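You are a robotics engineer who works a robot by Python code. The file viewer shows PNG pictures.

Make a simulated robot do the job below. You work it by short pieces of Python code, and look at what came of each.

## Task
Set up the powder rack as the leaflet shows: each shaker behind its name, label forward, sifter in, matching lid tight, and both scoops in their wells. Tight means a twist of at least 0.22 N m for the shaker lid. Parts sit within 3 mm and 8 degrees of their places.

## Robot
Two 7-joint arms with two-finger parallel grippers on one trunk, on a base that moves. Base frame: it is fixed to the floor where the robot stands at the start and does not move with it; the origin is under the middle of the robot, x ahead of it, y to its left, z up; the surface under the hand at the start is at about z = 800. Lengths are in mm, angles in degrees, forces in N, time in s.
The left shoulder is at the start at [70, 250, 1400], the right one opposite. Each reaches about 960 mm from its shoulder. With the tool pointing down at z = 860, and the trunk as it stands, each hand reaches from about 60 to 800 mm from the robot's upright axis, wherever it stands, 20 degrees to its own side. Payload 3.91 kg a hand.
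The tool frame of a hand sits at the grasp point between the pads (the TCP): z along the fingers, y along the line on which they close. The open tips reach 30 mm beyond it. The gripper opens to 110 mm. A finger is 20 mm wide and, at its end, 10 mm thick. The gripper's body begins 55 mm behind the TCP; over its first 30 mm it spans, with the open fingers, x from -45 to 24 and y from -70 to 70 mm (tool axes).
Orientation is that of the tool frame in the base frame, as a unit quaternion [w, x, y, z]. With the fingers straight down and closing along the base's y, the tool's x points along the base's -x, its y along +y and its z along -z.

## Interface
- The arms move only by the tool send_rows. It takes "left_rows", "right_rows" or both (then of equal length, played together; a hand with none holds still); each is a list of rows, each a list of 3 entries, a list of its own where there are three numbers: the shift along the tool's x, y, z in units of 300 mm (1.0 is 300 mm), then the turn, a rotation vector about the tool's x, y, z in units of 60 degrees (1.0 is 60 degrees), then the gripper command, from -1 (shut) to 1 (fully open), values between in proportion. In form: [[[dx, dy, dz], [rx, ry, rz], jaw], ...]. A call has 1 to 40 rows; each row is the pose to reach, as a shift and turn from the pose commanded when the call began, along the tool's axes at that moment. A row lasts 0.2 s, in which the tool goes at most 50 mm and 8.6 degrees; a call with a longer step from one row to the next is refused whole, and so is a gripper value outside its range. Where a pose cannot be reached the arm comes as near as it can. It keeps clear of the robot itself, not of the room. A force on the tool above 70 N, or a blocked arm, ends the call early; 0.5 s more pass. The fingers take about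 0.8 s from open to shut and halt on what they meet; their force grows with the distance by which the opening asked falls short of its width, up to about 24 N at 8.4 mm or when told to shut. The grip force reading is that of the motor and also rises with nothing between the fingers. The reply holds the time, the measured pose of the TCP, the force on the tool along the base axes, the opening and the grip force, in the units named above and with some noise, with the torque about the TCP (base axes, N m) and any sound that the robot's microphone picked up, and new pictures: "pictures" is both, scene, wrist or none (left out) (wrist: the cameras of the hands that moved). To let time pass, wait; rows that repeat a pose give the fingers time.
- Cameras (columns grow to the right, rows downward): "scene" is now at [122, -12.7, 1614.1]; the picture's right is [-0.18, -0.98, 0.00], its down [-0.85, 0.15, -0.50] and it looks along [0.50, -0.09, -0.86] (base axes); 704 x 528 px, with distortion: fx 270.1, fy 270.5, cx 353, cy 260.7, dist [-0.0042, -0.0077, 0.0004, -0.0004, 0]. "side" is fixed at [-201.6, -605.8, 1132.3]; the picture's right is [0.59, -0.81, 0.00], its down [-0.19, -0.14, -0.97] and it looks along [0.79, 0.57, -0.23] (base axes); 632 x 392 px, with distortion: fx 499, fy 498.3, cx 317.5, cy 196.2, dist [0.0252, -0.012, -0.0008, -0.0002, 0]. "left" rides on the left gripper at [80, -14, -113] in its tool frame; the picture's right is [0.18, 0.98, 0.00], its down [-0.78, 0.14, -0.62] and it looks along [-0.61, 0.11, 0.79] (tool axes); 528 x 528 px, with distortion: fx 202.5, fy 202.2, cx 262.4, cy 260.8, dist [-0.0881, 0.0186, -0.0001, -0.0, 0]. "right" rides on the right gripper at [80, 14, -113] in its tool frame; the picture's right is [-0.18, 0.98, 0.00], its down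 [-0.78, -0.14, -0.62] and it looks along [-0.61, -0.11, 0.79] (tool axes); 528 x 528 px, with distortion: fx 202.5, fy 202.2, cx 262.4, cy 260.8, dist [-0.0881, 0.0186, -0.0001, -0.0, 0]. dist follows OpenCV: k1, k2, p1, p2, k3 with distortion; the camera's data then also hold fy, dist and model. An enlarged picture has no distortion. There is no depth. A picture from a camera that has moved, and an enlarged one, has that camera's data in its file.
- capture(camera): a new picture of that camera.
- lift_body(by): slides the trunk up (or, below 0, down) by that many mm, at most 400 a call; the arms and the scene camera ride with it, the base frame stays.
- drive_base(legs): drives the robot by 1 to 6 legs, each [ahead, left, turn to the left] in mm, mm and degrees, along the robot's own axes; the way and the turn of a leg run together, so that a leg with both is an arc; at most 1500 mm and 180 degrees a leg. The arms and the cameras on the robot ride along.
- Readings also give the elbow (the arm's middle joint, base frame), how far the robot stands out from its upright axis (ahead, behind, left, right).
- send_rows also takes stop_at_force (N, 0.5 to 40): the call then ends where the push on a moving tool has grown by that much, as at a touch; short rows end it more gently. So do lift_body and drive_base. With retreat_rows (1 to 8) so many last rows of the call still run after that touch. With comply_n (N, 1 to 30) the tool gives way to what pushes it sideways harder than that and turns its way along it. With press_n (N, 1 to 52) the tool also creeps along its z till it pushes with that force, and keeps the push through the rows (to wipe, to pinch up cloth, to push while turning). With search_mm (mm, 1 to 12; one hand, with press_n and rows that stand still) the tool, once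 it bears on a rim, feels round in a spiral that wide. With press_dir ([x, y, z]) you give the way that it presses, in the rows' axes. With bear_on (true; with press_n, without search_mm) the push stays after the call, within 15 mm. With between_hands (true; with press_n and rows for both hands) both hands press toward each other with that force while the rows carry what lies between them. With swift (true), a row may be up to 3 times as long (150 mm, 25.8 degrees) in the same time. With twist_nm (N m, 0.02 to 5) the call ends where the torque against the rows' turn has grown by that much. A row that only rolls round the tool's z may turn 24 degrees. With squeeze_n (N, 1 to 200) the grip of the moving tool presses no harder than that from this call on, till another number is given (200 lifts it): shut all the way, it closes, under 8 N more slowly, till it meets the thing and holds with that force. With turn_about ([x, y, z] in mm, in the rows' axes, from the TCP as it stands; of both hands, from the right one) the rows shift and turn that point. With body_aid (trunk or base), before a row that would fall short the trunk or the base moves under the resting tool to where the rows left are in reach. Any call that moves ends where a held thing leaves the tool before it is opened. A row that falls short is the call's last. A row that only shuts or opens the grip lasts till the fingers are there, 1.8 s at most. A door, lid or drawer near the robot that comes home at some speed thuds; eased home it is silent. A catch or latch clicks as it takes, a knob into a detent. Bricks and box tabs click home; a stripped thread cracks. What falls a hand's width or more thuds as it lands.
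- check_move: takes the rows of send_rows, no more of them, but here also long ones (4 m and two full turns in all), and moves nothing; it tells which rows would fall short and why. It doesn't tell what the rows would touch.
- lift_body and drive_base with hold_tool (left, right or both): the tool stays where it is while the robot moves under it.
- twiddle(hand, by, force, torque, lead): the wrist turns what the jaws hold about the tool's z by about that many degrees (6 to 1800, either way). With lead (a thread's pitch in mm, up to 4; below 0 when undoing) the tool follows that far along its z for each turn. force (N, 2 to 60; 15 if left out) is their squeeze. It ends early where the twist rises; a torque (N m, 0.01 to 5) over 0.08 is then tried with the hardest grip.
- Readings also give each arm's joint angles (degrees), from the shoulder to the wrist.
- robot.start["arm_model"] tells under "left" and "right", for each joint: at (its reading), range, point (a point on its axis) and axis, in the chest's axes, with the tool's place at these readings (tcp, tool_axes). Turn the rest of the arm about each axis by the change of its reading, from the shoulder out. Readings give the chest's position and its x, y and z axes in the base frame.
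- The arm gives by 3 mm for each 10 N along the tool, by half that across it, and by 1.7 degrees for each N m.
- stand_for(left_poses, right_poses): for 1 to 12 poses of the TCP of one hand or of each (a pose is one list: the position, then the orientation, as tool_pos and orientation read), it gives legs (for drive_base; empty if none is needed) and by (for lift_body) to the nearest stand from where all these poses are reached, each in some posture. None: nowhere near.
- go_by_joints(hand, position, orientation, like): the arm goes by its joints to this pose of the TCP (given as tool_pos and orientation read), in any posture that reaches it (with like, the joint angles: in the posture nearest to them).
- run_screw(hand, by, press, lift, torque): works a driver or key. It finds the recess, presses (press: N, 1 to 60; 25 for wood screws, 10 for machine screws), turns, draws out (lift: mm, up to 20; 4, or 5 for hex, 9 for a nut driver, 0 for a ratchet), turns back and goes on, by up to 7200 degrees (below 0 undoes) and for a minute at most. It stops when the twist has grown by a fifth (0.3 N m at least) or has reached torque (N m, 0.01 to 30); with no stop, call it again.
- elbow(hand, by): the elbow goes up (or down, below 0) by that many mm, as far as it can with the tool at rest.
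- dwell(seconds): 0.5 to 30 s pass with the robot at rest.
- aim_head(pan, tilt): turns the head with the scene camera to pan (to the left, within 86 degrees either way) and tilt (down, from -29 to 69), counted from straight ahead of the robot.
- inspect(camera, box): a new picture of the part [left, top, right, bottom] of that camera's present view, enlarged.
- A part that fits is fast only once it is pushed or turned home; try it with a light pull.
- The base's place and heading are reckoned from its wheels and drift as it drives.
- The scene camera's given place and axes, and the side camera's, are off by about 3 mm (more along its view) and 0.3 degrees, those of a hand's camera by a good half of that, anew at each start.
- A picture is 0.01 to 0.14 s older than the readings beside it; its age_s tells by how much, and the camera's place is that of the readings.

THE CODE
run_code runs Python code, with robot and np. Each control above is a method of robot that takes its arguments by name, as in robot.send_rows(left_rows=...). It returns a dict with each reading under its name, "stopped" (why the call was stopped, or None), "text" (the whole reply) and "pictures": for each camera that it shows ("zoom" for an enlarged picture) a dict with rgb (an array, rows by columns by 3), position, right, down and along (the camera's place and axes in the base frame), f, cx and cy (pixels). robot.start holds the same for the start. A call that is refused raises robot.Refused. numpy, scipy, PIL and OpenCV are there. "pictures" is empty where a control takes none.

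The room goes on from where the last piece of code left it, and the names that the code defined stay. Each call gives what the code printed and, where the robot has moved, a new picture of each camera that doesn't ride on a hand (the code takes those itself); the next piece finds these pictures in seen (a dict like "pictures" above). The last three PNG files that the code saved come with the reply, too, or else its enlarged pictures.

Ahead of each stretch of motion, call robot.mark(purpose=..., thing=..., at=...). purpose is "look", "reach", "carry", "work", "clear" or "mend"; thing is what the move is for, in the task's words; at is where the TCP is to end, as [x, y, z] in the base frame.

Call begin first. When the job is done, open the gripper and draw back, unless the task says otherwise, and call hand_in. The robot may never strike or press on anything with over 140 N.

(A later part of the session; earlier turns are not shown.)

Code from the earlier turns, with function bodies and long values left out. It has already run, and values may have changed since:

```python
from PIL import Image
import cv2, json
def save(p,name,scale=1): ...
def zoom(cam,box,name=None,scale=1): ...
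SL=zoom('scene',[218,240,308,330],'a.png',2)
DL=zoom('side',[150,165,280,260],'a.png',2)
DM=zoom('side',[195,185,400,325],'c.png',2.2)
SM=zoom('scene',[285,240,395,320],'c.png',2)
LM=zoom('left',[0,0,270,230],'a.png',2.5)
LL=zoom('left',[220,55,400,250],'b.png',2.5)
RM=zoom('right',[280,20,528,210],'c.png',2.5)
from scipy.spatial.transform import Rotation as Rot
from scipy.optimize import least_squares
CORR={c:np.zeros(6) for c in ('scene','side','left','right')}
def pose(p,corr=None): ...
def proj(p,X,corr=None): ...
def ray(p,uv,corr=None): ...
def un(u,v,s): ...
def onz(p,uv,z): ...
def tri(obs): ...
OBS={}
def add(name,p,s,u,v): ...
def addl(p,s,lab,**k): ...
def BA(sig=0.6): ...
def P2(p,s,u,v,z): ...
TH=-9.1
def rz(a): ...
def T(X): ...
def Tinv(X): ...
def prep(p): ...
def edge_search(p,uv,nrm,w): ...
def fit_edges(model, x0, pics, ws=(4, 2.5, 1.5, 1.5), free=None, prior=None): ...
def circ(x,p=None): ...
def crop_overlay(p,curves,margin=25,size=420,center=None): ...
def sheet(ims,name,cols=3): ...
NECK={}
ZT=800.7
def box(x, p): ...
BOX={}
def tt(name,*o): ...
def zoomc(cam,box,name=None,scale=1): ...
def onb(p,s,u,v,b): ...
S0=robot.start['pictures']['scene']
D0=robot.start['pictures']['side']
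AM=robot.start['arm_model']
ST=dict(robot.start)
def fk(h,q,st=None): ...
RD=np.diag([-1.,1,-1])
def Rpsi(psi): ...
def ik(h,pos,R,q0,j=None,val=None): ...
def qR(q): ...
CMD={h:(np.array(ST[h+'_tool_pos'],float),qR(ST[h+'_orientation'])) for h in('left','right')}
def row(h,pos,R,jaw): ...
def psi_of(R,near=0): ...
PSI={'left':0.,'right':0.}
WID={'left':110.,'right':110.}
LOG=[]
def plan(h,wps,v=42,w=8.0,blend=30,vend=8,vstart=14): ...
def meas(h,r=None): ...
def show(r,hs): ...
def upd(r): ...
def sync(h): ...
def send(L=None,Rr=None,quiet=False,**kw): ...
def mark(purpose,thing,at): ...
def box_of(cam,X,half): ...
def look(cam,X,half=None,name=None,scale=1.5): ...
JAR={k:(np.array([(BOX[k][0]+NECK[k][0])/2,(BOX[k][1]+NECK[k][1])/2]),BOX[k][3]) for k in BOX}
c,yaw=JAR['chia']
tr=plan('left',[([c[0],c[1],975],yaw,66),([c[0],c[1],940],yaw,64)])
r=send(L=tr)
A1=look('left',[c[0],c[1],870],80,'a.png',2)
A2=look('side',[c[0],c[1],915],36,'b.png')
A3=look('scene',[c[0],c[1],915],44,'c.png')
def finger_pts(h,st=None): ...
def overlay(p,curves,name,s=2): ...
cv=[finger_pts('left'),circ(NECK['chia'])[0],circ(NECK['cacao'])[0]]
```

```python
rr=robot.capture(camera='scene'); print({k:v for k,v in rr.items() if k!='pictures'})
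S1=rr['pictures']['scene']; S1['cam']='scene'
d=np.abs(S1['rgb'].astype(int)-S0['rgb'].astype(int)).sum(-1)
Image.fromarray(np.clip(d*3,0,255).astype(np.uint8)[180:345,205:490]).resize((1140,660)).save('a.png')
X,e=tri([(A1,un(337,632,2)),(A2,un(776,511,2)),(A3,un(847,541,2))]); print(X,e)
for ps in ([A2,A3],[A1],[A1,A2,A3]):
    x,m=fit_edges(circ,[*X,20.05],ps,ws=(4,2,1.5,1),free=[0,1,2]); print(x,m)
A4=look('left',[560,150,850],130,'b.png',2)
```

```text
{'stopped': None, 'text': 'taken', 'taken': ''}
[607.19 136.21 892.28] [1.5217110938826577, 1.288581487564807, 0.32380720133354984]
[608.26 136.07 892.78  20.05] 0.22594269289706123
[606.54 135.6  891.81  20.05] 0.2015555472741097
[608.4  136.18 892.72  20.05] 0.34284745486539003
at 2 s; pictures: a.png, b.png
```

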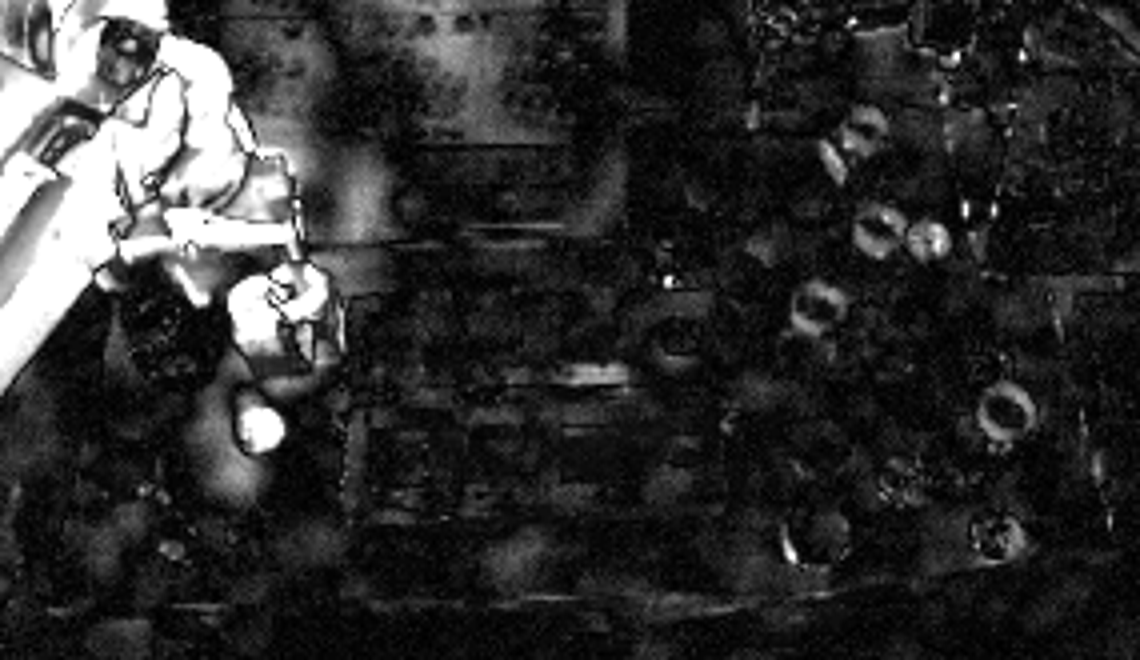

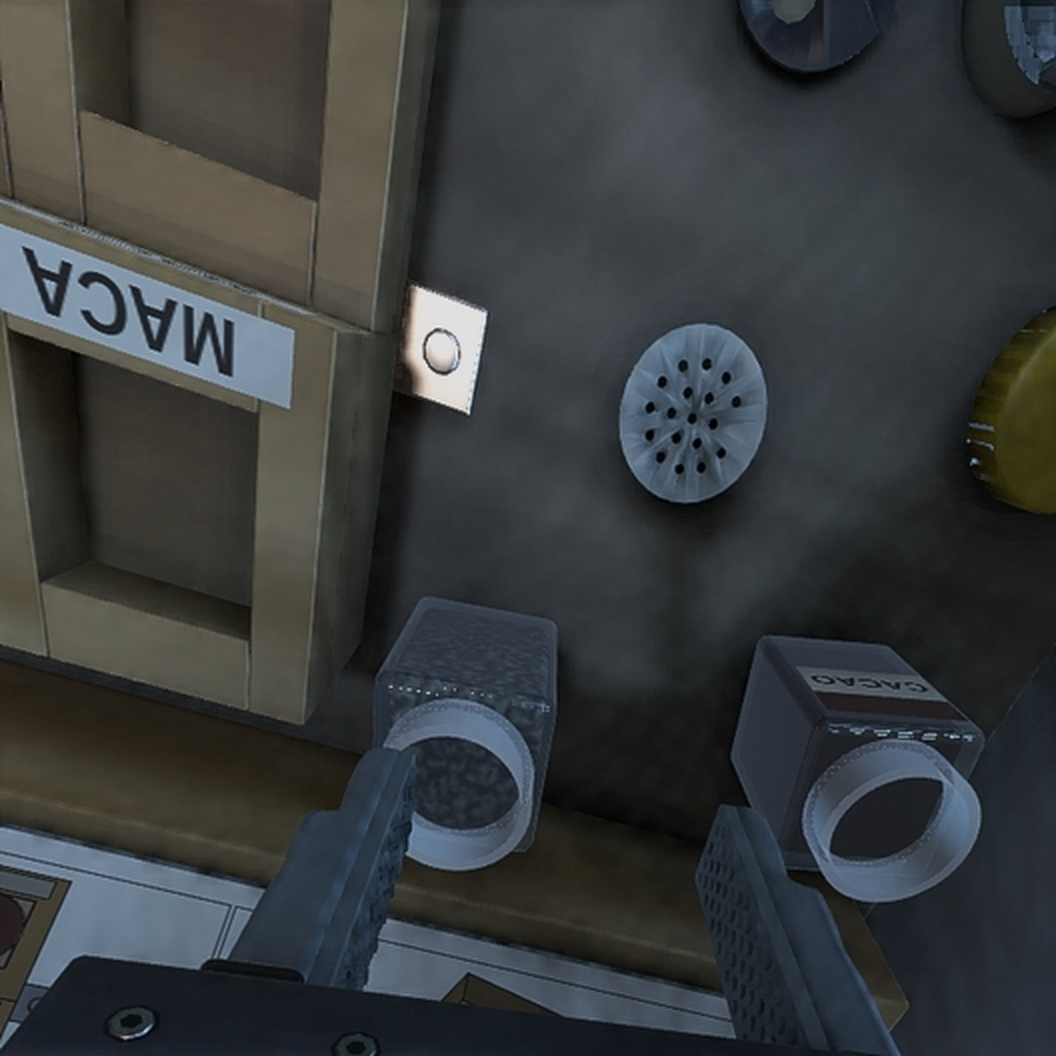

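```python
add('maca_FL',A4,2,294,329); add('maca_BL',A4,2,290,408); add('wsL',A4,2,692,418); add('rk_b_BL',A4,2,304,723)
add('maca_FL',A3,2,1023,841); add('maca_BL',A3,2,1026,796); add('wsL',A3,2,736,975)
add('pk_maca_BL',A4,2,250,641); add('pk_maca_BL',SM,2,155,254); add('pk_maca_BL',LM,2.5,1011,998); add('pk_maca_BL',RM,2.5,912,895)
add('pk_maca_BR',A4,2,41,582); add('pk_maca_BR',SM,2,343,250); add('pk_maca_BR',LM,2.5,859,952)
add('pk_cacao_BL',A4,2,316,200); add('pk_cacao_BL',SM,2,152,620); add('pk_cacao_BL',LM,2.5,1082,694); add('pk_cacao_BL',RM,2.5,987,576)
add('pk_cacao_BR',A4,2,79,111); add('pk_cacao_BR',SM,2,342,616); add('pk_cacao_BR',LM,2.5,921,626)
def add_circle(name,x0,pics):
    # per-picture fit at fixed height and radius gives the image of the centre
    for p in pics:
        x,m=fit_edges(circ,x0,[p],ws=(5,3,2,1.5,1),free=[0,1]); OBS.setdefault(name,[]).append((p,proj(p,x[:3]))); print(name,p['cam'],x,round(m,2))
add_circle('n_cacao',NECK['cacao'],[SL,LL,DL,A2,A3,A4])
add_circle('n_chia2',[607.5,136,892.8,20.05],[A2,A3,A4,A1])
co,PT,s=BA(); print(co, np.sqrt(np.mean(s.fun**2)))
CORR.update(co)
for k in ('maca_FL','maca_BL','wsL','rk_b_BL','pk_maca_BL','pk_maca_BR','pk_cacao_BL','pk_cacao_BR','n_cacao','n_chia2','rk_f_FL','rk_f_FR'):
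    X,e=tri(OBS[k]); print(k,X,np.round(e,1))
cv=[finger_pts('left'),circ([*PT['n_chia2'],20.05])[0],circ([*PT['n_cacao'],20.05])[0]]
overlay(A1,cv,'a.png'); overlay(A2,cv,'b.png')
```

```text
n_cacao scene [603.24 249.25 893.04  20.01] 0.16
n_cacao left [603.26 249.31 893.04  20.01] 0.19
n_cacao side [603.34 249.26 893.04  20.01] 0.24
n_cacao side [603.31 249.2  893.04  20.01] 0.25
n_cacao scene [603.35 249.36 893.04  20.01] 0.16
n_cacao left [602.92 251.11 893.04  20.01] 0.89
n_chia2 side [608.31 135.95 892.8   20.05] 0.29
n_chia2 scene [608.17 136.11 892.8   20.05] 0.15
n_chia2 left [605.87 135.56 892.8   20.05] 0.25
n_chia2 left [606.   135.58 892.8   20.05] 0.33
{'scene': array([ 0.4 ,  0.6 ,  3.72, -0.47,  0.07,  0.03]), 'side': array([-0.33, -3.49, -0.14, -0.07, -0.01,  0.08]), 'left': array([-0.4 ,  0.41,  0.41,  0.92,  0.2 , -0.03]), 'right': array([ 1.58, -1.65, -0.82,  0.34, -0.22, -0.04])} 0.713546515142508
maca_FL [517.15  99.35 872.13] [0.1 0.2 0.3 0.3 0.1 0.2]
maca_BL [529.81  97.67 872.17] [0.2 0.2 0.  0.2 0.2]
wsL [522.12 187.35 812.56] [0.1 0.1 0.2 0.3 0.3]
rk_b_BL [597.57  94.54 871.08] [0.4 0.4 0.4 0.4 0.6]
pk_maca_BL [577.79  83.2  871.09] [0.2 0.5 0.5 0.1]
pk_maca_BR [571.16  37.14 870.93] [0.3 0.1 0.3]
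pk_cacao_BL [495.29  96.05 838.  ] [0.3 0.  0.5 0.2]
pk_cacao_BR [488.13  50.3  838.21] [0.5 0.2 0.3]
n_cacao [598.27 248.17 893.89] [0.4 0.8 0.3 0.3 0.3 1.3]
n_chia2 [602.64 135.42 893.72] [0.2 0.2 0.2 0.1]
rk_f_FL [433.26 120.28 838.45] [0.2 0.1 0.2 0.1]
rk_f_FR [ 387.83 -165.39  838.78] [0.2 0.1 0.2]
at 2 s; pictures: a.png, b.png
```

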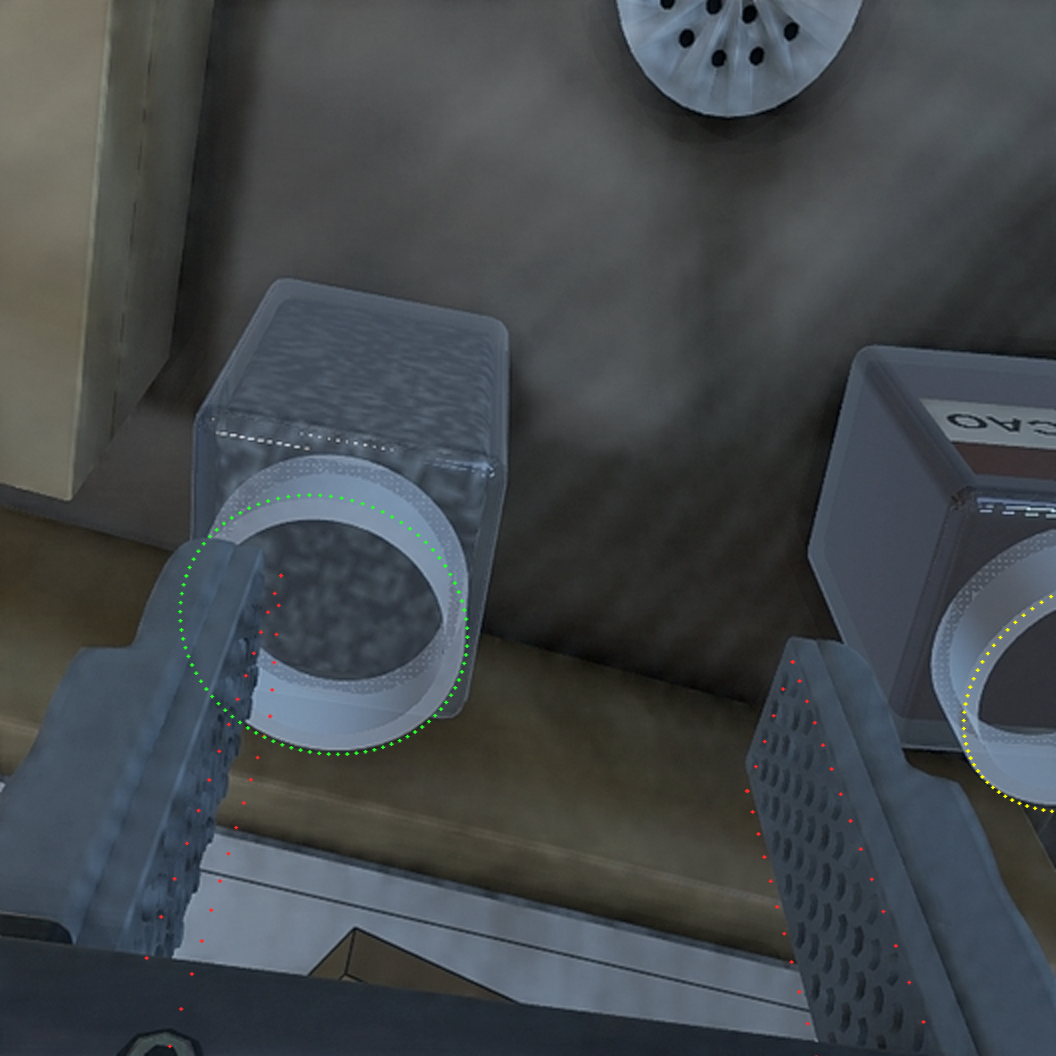

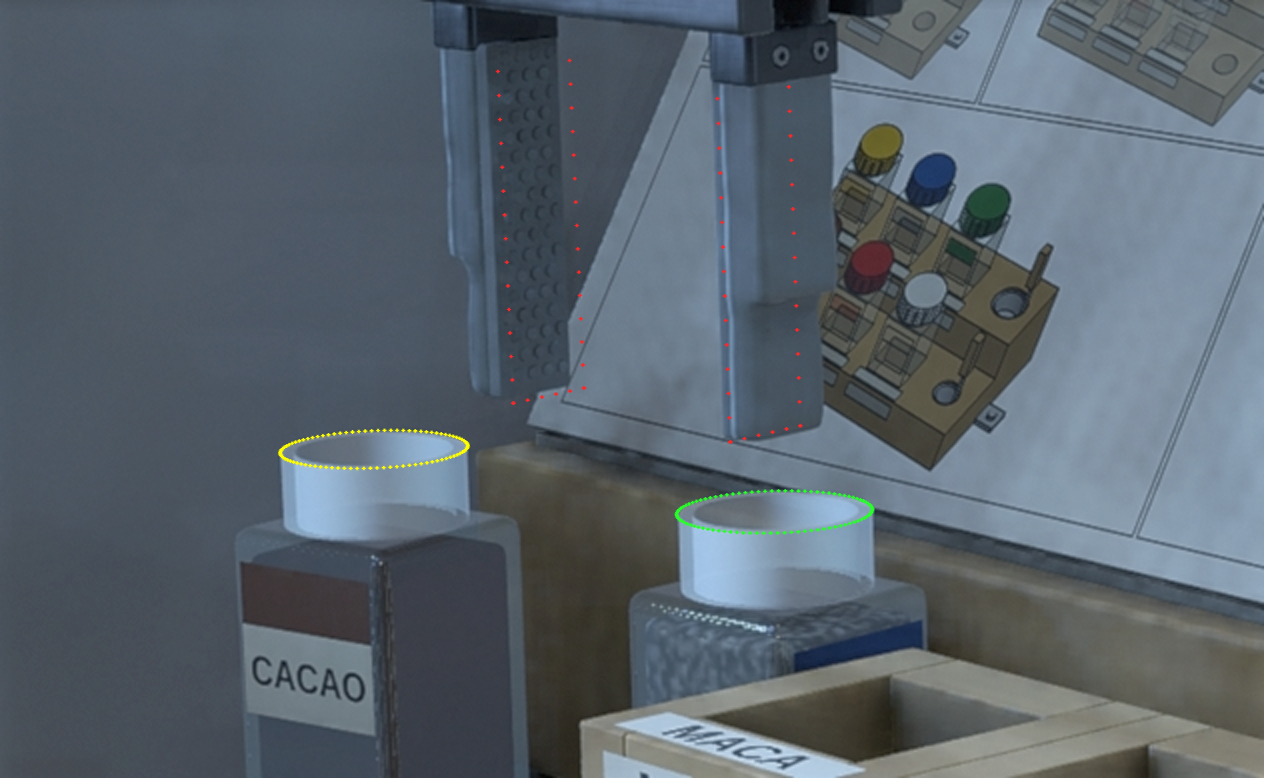

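```python
CORR0={'scene': np.array([0.95,1.65,2.22,-0.17,0.03,0.14]), 'side': np.array([0.64,-0.02,-2.53,0.13,0.12,-0.02]), 'left': np.array([-0.12,0.24,-0.3,0.01,0.17,-0.1]), 'right': np.array([0.77,0.18,0.04,0.01,-0.24,0.03])}
CORR.update({k:v.copy() for k,v in CORR0.items()})
for p in (A1,A4): print(p['position'],p['along'],p['right'],p['age_s'])
names=['maca_FL','maca_BL','wsL','rk_b_BL','pk_maca_BL','pk_maca_BR','pk_cacao_BL','pk_cacao_BR','n_chia2']
Xs=np.array([tri([o for o in OBS[k] if o[0] is not A4 and o[0] is not A1])[0] for k in names]); uv=np.array([[o[1] for o in OBS[k] if o[0] is A4][0] for k in names])
print(proj(A4,Xs)-uv)
def f(c): return (proj(A4,Xs,{'left':c})-uv).ravel()
s=least_squares(f,CORR['left']); print(s.x,np.abs(s.fun).max())
o,R=pose(A4,{'left':s.x}); o0,R0_=pose(A4); print('true-reported',o-o0,np.degrees(Rot.from_matrix(R@R0_.T).as_rotvec()))
# compare reported camera pose with reported tool pose
p,R=meas('left'); print(p+R@[80,-14,-113], R@np.array([-0.61,0.11,0.79]))
A5=look('left',[600,160,915],110,'a.png',2)
print(A5['position'],A5['age_s'])
```

```text
[ 516.2  152.1 1055.4] [ 0.61  0.08 -0.79] [-0.13  0.99 -0.  ] 0.126
[ 516.2  152.1 1055.4] [ 0.61  0.08 -0.79] [-0.13  0.99 -0.  ] 0.126
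[[1.77 7.75]
 [2.44 6.8 ]
 [0.11 5.18]
 [1.03 4.64]
 [0.59 3.62]
 [3.1  5.54]
 [1.93 7.91]
 [4.21 6.43]
 [0.76 4.23]]
[-0.24  2.83  1.58  0.21  0.14  0.16] 1.0349624269424282
true-reported [3.18 0.3  0.13] [ 0.11  0.22 -0.23]
[ 516.13  153.76 1054.24] [ 0.62  0.08 -0.79]
[ 516.2  152.1 1055.4] 0.126
at 2 s; pictures: a.png
```

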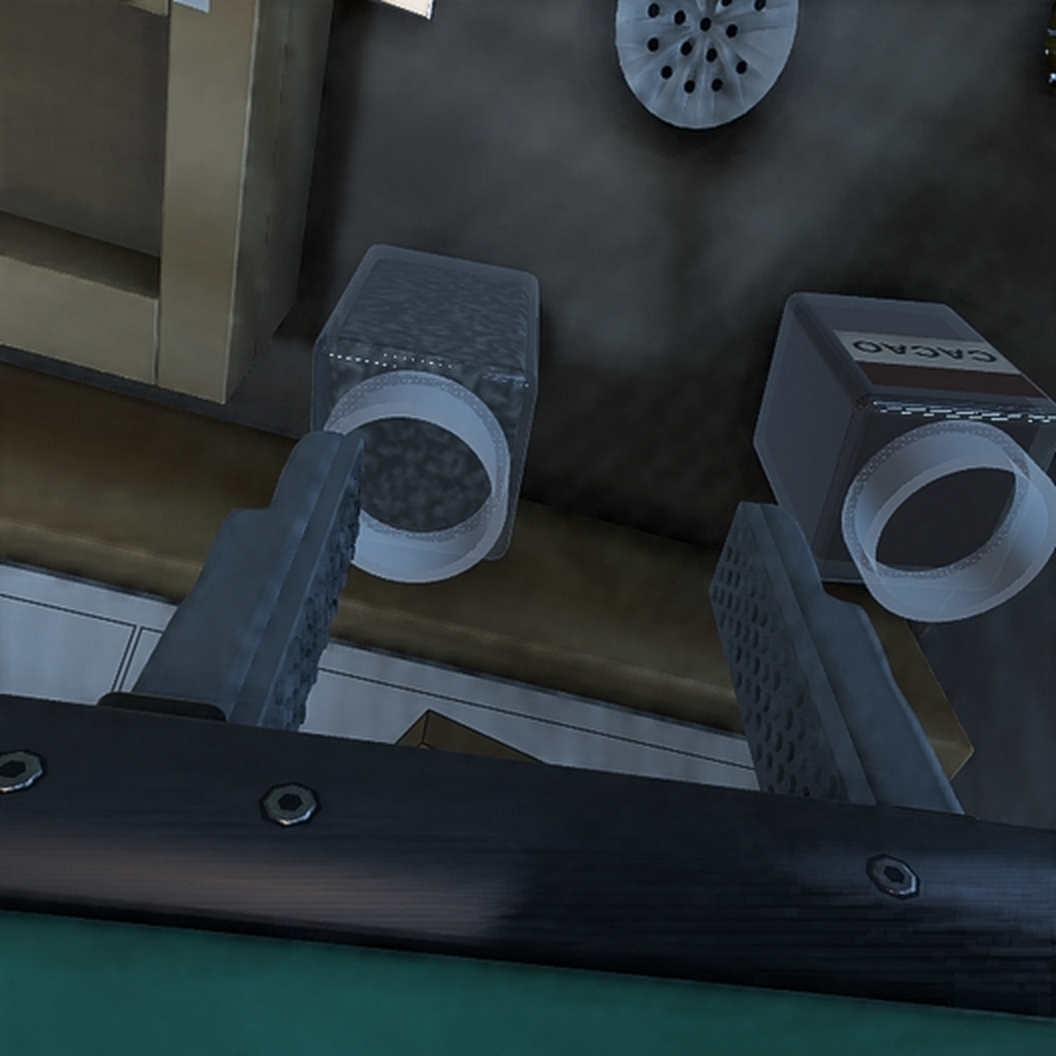

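```python
for k in ('n_cacao','n_chia2'): OBS.pop(k)
for k in OBS: OBS[k]=[o for o in OBS[k] if o[0] is not A4]
box.vis={}
x,m=fit_edges(box,[608.3,136.1,ZT+0.5,-3,22.45,75],[A3,A2],ws=(2,1.5,1),free=[0,1,3]); print(x,m)
box.vis={}
x2,m=fit_edges(box,[606,135.6,ZT+0.5,-3,22.45,75],[A5],ws=(4,2,1.5,1),free=[0,1,3]); print(x2,m)
yaw=(x[3]+x2[3])/2
assert abs(yaw+3)<3
G=np.array([608.1,137.0,884.])
mark('reach','CHIA shaker',G)
tr=plan('left',[([G[0],G[1],930],yaw,55),(G,yaw,54)],v=25,blend=10)
r=send(L=tr,stop_at_force=None) if False else send(L=tr)
B1=look('left',G-[0,0,20],90,'a.png',2); B2=look('scene',G,44,'b.png')
```

```text
[608.17 135.9  801.2   -3.63  22.45  75.  ] 0.31991712811294737
[605.75 135.7  801.2   -2.41  22.45  75.  ] 0.2903456705228815
left pos [606.5 136.7 885.1] T [164.24  42.38 885.1 ] err [-1.6 -0.3  1.1] rot err [-0.01 -0.23  0.16] psi -3.0 w 55.1 grip 0.0 F [-0.1, 0.3, 0.6] M [0.03, -0.01, 0.01]
   q [34.7, 17.1, -47.2, 76.1, 35.5, -90.5, 34.8] elbowT [-173.02  210.05 1089.4 ]
t 4.0 stopped: None {"left joints allow a turn about the tool's z of": [220.0, -160.0]} [5.7, 0.1, 1400.1] [0.4, -3.0, -0.0]
at 4 s; pictures: scene, side, a.png, b.png
```

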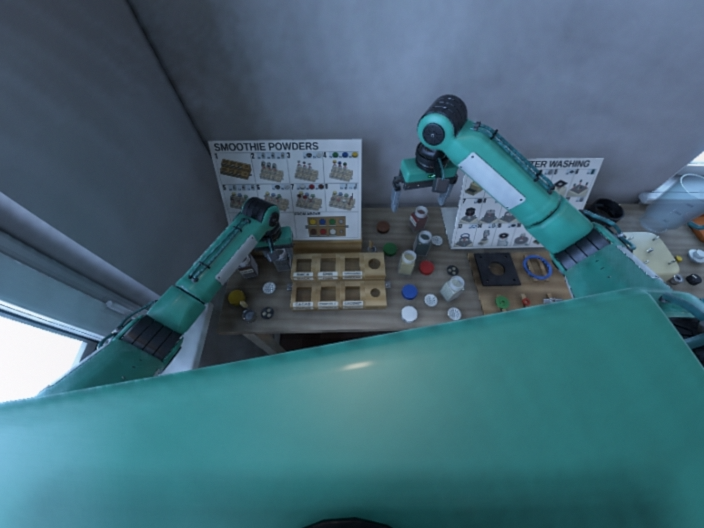

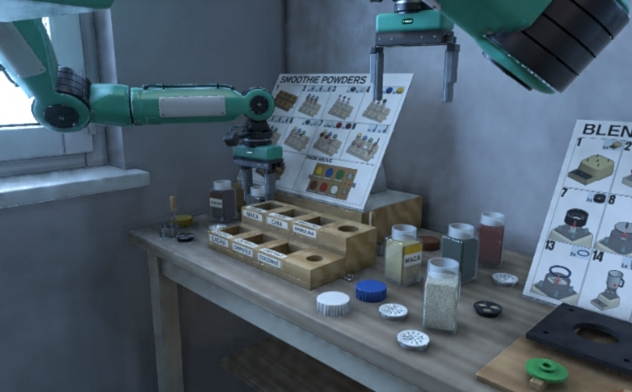

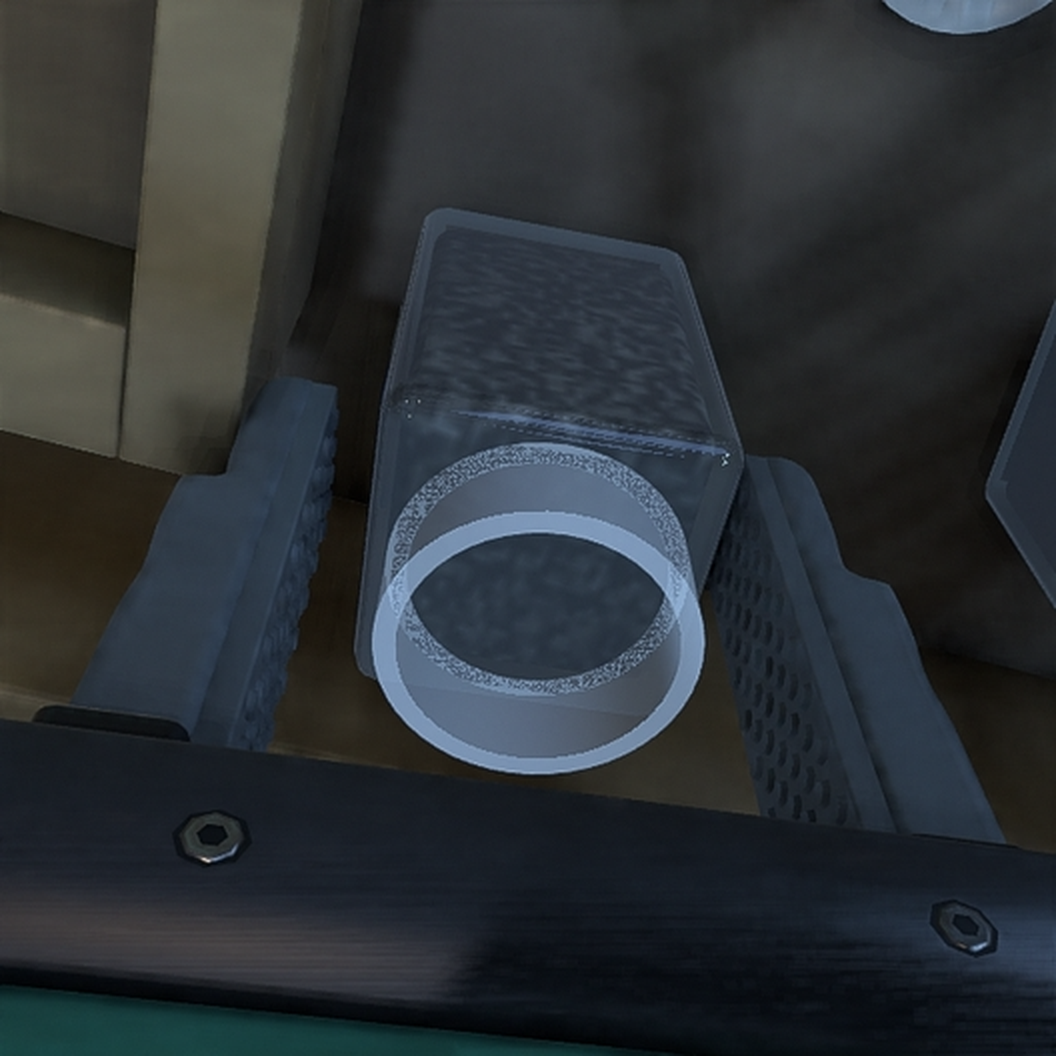

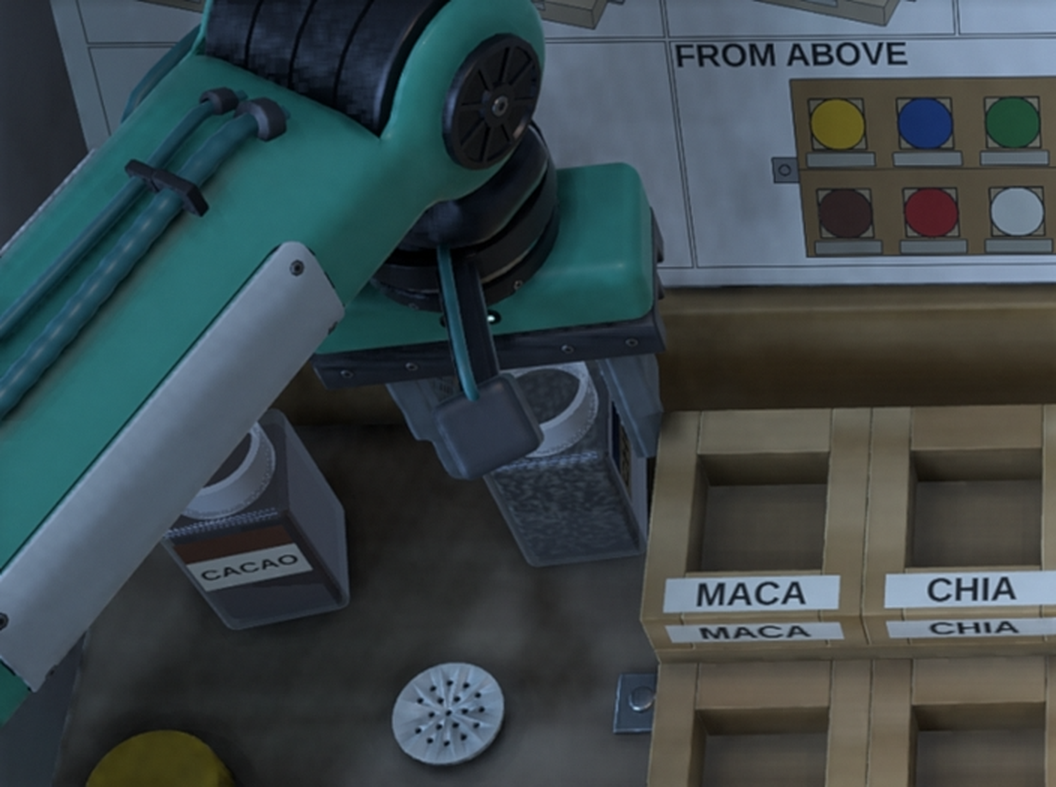

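```python
x,m=fit_edges(circ,[606.5,135.8,892.8,20.05],[B1],ws=(8,4,2,1.5,1),free=[0,1,2]); p,R=meas('left'); print('neck',x,m,'in tool',R.T@(x[:3]-p))
def grip(h,w=0,n=1,**kw):
    t=[(CMD[h][0],PSI[h],w)]*n
    return send(**{('L' if h=='left' else 'Rr'):t},**kw)
r=grip('left')
assert 39<r['left_width']<47
B3=look('left',G-[0,0,20],90)
x,m=fit_edges(circ,[606.5,135.8,892.8,20.05],[B3],ws=(8,4,2,1.5,1),free=[0,1,2]); p,R=meas('left'); print('neck',x,m,'in tool',R.T@(x[:3]-p))
PK={'maca':(125.6,-37.4),'chia':(125.6,-113.3),'spir':(125.6,-189.2),'cacao':(41.65,-37.4),'chip':(41.65,-113.3),'coco':(41.65,-189.2),'well_b':(125.65,-259.05),'well_f':(41.65,-259.05)}
def PKB(k,z): return Tinv([*PK[k],z])
mark('carry','CHIA shaker',PKB('chia',931))
tr=plan('left',[([G[0],G[1],982],PSI['left'],0),(PKB('chia',982),TH-90,0),(PKB('chia',962),TH-90,0)],blend=[18,14])
r=send(L=tr)
B4=look('left',PKB('chia',890),110,'a.png',2); B5=look('scene',PKB('chia',900),44,'b.png',2); B6=look('side',PKB('chia',910),40,'c.png',2)
```

```text
neck [608.16 137.88 889.87  20.05] 0.1544265778068627 in tool [-1.62  1.26 -4.77]
left pos [606.8 136.4 885.1] T [164.59  42.13 885.1 ] err [-1.3 -0.6  1.1] rot err [ 0.    0.   -0.19] psi -3.0 w 45.6 grip 24.0 F [-0.7, -0.5, -0.1] M [-0.05, 0.02, 0.0]
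   q [34.8, 17.1, -47.3, 75.9, 35.6, -90.6, 34.5] elbowT [-171.13  209.64 1092.1 ]
t 5.1 stopped: None {"left joints allow a turn about the tool's z of": [220.0, -160.0]} [5.8, -0.1, 1400.1] [0.4, -3.0, -0.0]
neck [609.07 135.24 892.14  20.05] 0.15764613752966355 in tool [-2.33 -1.03 -7.04]
left pos [542.9 -12.1 962.6] T [ 124.98 -114.61  962.6 ] err [-0.82 -1.19  0.6 ] rot err [-0.17 -0.15  0.18] psi -99.1 w 45.6 grip 23.6 F [-0.2, 1.8, -1.2] M [-0.01, -0.01, 0.02]
   q [48.1, 12.6, -70.1, 86.5, 48.6, -94.1, -34.0] elbowT [-102.65  184.86 1141.4 ]
t 9.1 stopped: None {"left joints allow a turn about the tool's z of": [150.0, -190.0]} [6.1, -1.2, 1399.3] [0.4, -3.0, -0.0]
at 9 s; pictures: scene, side, a.png, b.png, c.png
```

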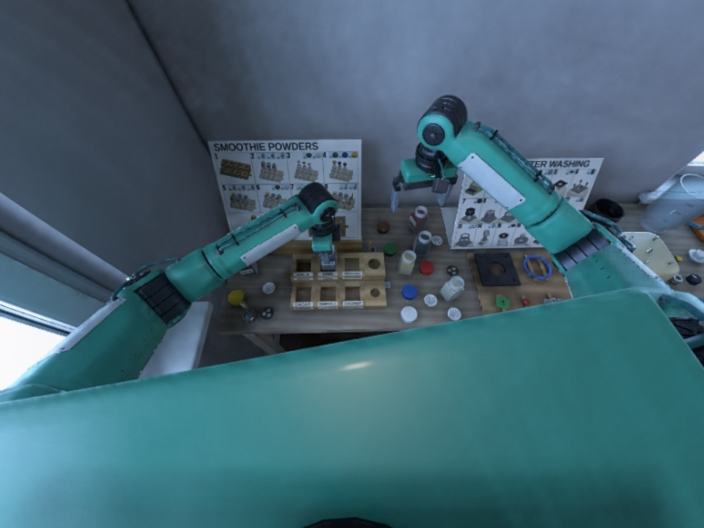

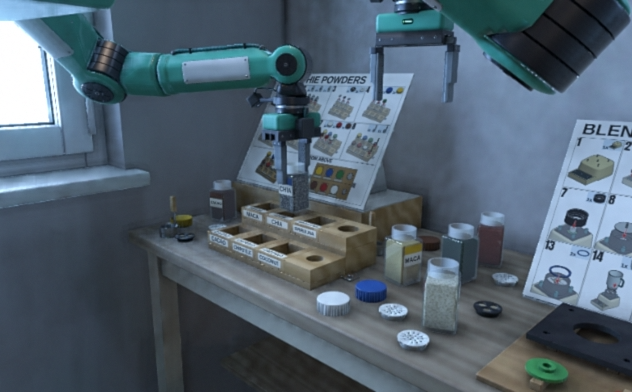

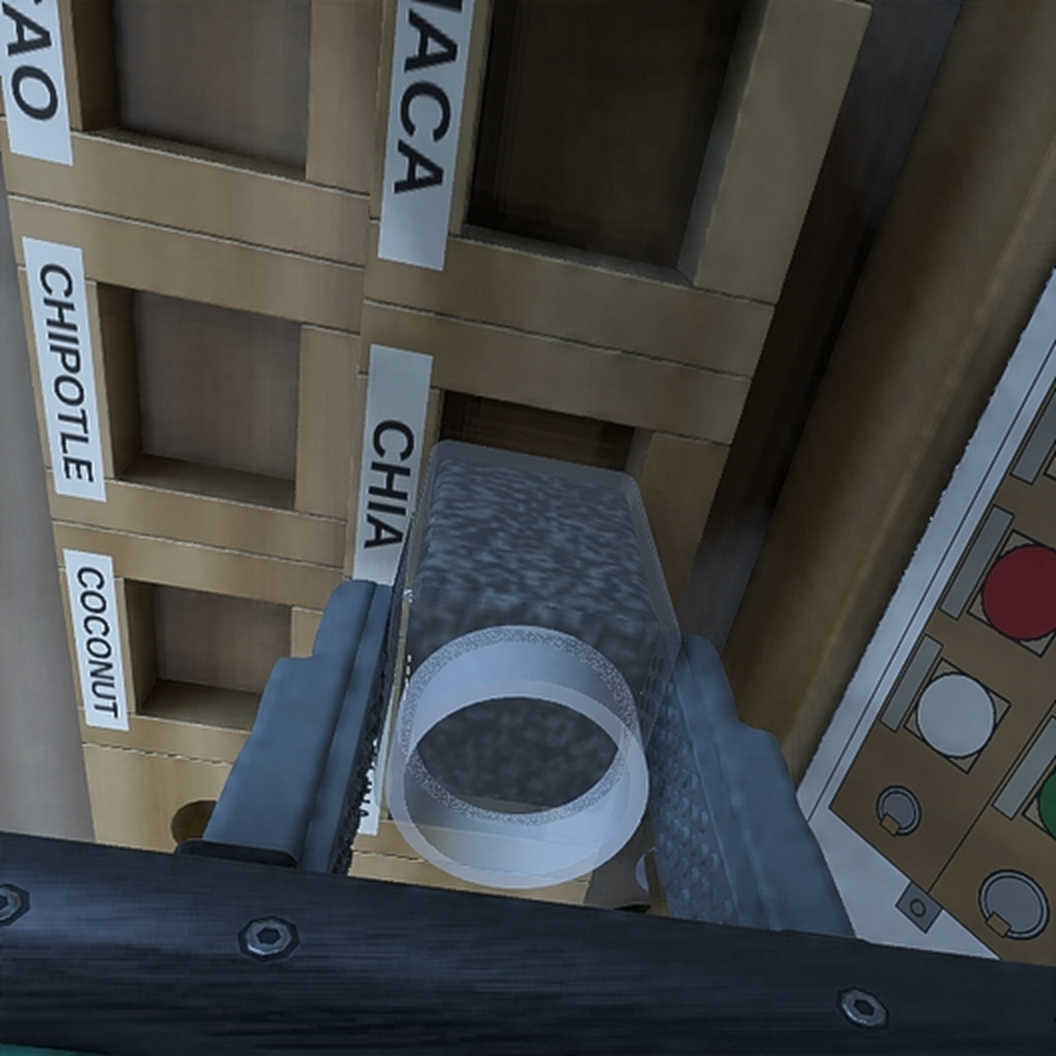

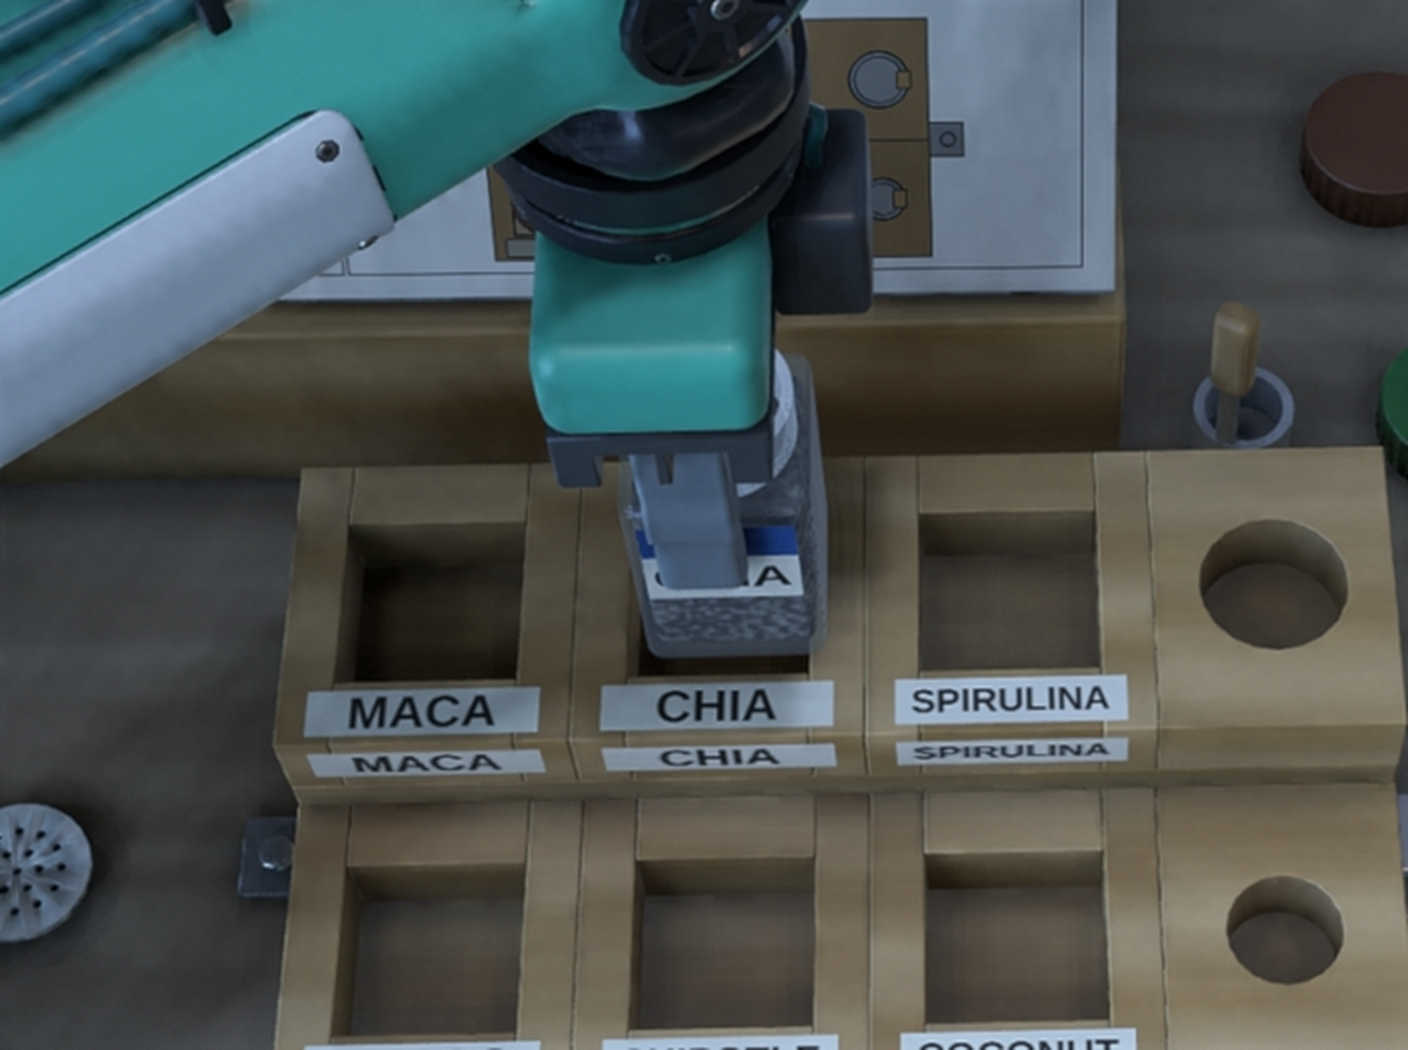

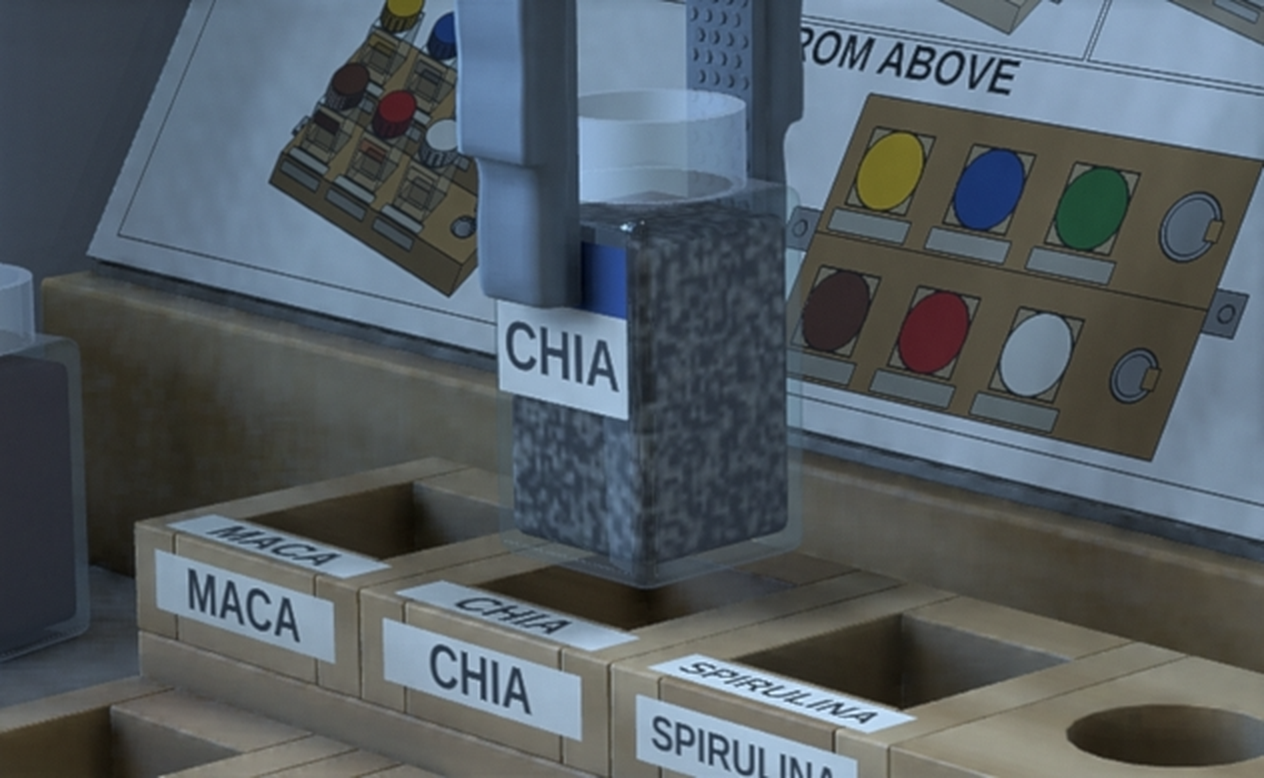

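```python
_pose0=pose
def pose(p,corr=None):
    o,R=_pose0(p,corr)
    if 'fix' in p:
        f=p['fix']; dR=Rot.from_rotvec(np.radians(f[3:])).as_matrix(); c=p['fixc']
        o=c+dR@(o-c)+f[:3]; R=dR@R
    return o,R
def seg(A,B,n):
    A=np.array(A,float);B=np.array(B,float); t=np.linspace(0.08,0.92,n)[:,None]; return A+(B-A)*t,np.tile((B-A)/np.linalg.norm(B-A),(n,1))
def rect(a0,a1,b0,b1,z,na,nb):
    return [seg((a0,b0,z),(a1,b0,z),na),seg((a0,b1,z),(a1,b1,z),na),seg((a0,b0,z),(a0,b1,z),nb),seg((a1,b0,z),(a1,b1,z),nb)]
S_=[]
for bc in (-37.27,-113.24,-189.16):
    S_+=rect(2.42,15.28,bc-29.95,bc+29.95,837.1,6,14)+rect(86.4,99.15,bc-29.95,bc+29.95,871.0,6,14)
RK=(Tinv(np.concatenate([s[0] for s in S_])),np.concatenate([s[1] for s in S_])@rz(TH).T)
def refine(p,ws=None,center=None,verbose=True,extra=None):
    o,R=_pose0(p); X,Tn=RK
    if extra is not None: X=np.r_[X,extra[0]]; Tn=np.r_[Tn,extra[1]]
    hand=p['cam'] in('left','right')
    p['fixc']=o.copy(); p['fix']=np.zeros(6)
    sg=np.array([2,2,2,.3,.3,.3]) if hand else np.array([.7,.7,.7,.05,.05,.05])
    front=((X-o)@R[:,2])>30; X=X[front]; Tn=Tn[front]
    for w in ws or ((9,5,3,2,1.5) if hand else (3,2,1.5)):
        uv=proj(p,X); d=proj(p,X+0.05*Tn)-uv; d/=np.linalg.norm(d,axis=1)[:,None]; n=np.stack([-d[:,1],d[:,0]],1)
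        off,b,ok=edge_search(p,uv,n,w); ok&=b>0.4*np.percentile(b[ok],75) if ok.any() else ok
        t=uv+off[:,None]*n
        def res(f):
            p['fix']=f; e=((proj(p,X[ok])-t[ok])*n[ok]).sum(1)
            sc=max(w/4,0.4)
            return np.r_[np.sign(e)*np.sqrt(np.log1p((e/sc)**2)),f/sg]
        s=least_squares(res,p['fix']); p['fix']=s.x
    e=((proj(p,X[ok])-t[ok])*n[ok]).sum(1)
    if verbose: print('refine',p['cam'],p['fix'],'n',ok.sum(),'inl',(np.abs(e)<0.7).sum(),'med',np.round(np.median(np.abs(e)),2) if ok.any() else None)
    return p
for p in (SM,DM,B4,B5,B6): refine(p)
def fitbox(x0,pics,free=(0,1,2,3),ws=(5,3,2,1.5,1)):
    box.vis={}; x,m=fit_edges(box,x0,pics,ws=ws,free=list(free)); return x,m
c=PKB('chia',0); x0=[c[0],c[1]-2,878.5,TH,22.5,76]
for ps,fr in (([B5,B6],(0,1,2,3)),([B4,B5,B6],(0,1,2,3)),([B4],(0,1,3)),([B5],(0,1,3))):
    x,m=fitbox(x0,ps,fr); print([p['cam'] for p in ps],T(x[:3]),x[3],m)
    if len(ps)==3: xb=x; x0=x.copy()
box.vis={}
for p,nm in ((B4,'a.png'),(B5,'b.png'),(B6,'c.png')): overlay(p,[box(xb,p)[0],RK[0]],nm)
```

```text
refine scene [ 0.38 -0.14 -0.15 -0.    0.02  0.01] n 240 inl 237 med 0.29
refine side [-0.47  0.59 -0.09 -0.01  0.01  0.04] n 219 inl 147 med 0.3
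refine left [-0.2  -1.74  0.52 -0.08 -0.13 -0.04] n 170 inl 161 med 0.24
refine scene [ 0.19 -0.2   0.24 -0.02  0.    0.02] n 166 inl 163 med 0.24
refine side [-0.22  0.48  0.11 -0.03  0.    0.05] n 116 inl 79 med 0.25
['scene', 'side'] [ 125.45 -116.3   878.01] -2.0910555956547072 0.6654909211638049
['left', 'scene', 'side'] [ 126.22 -115.85  877.3 ] -1.3769839839445186 0.7780552460763196
['left'] [ 125.93 -114.95  877.3 ] -2.9638312633290673 0.6607425190805685
['scene'] [ 125.84 -116.35  877.3 ] -2.766932969248357 0.5516568300602438
at 9 s; pictures: a.png, b.png, c.png
```

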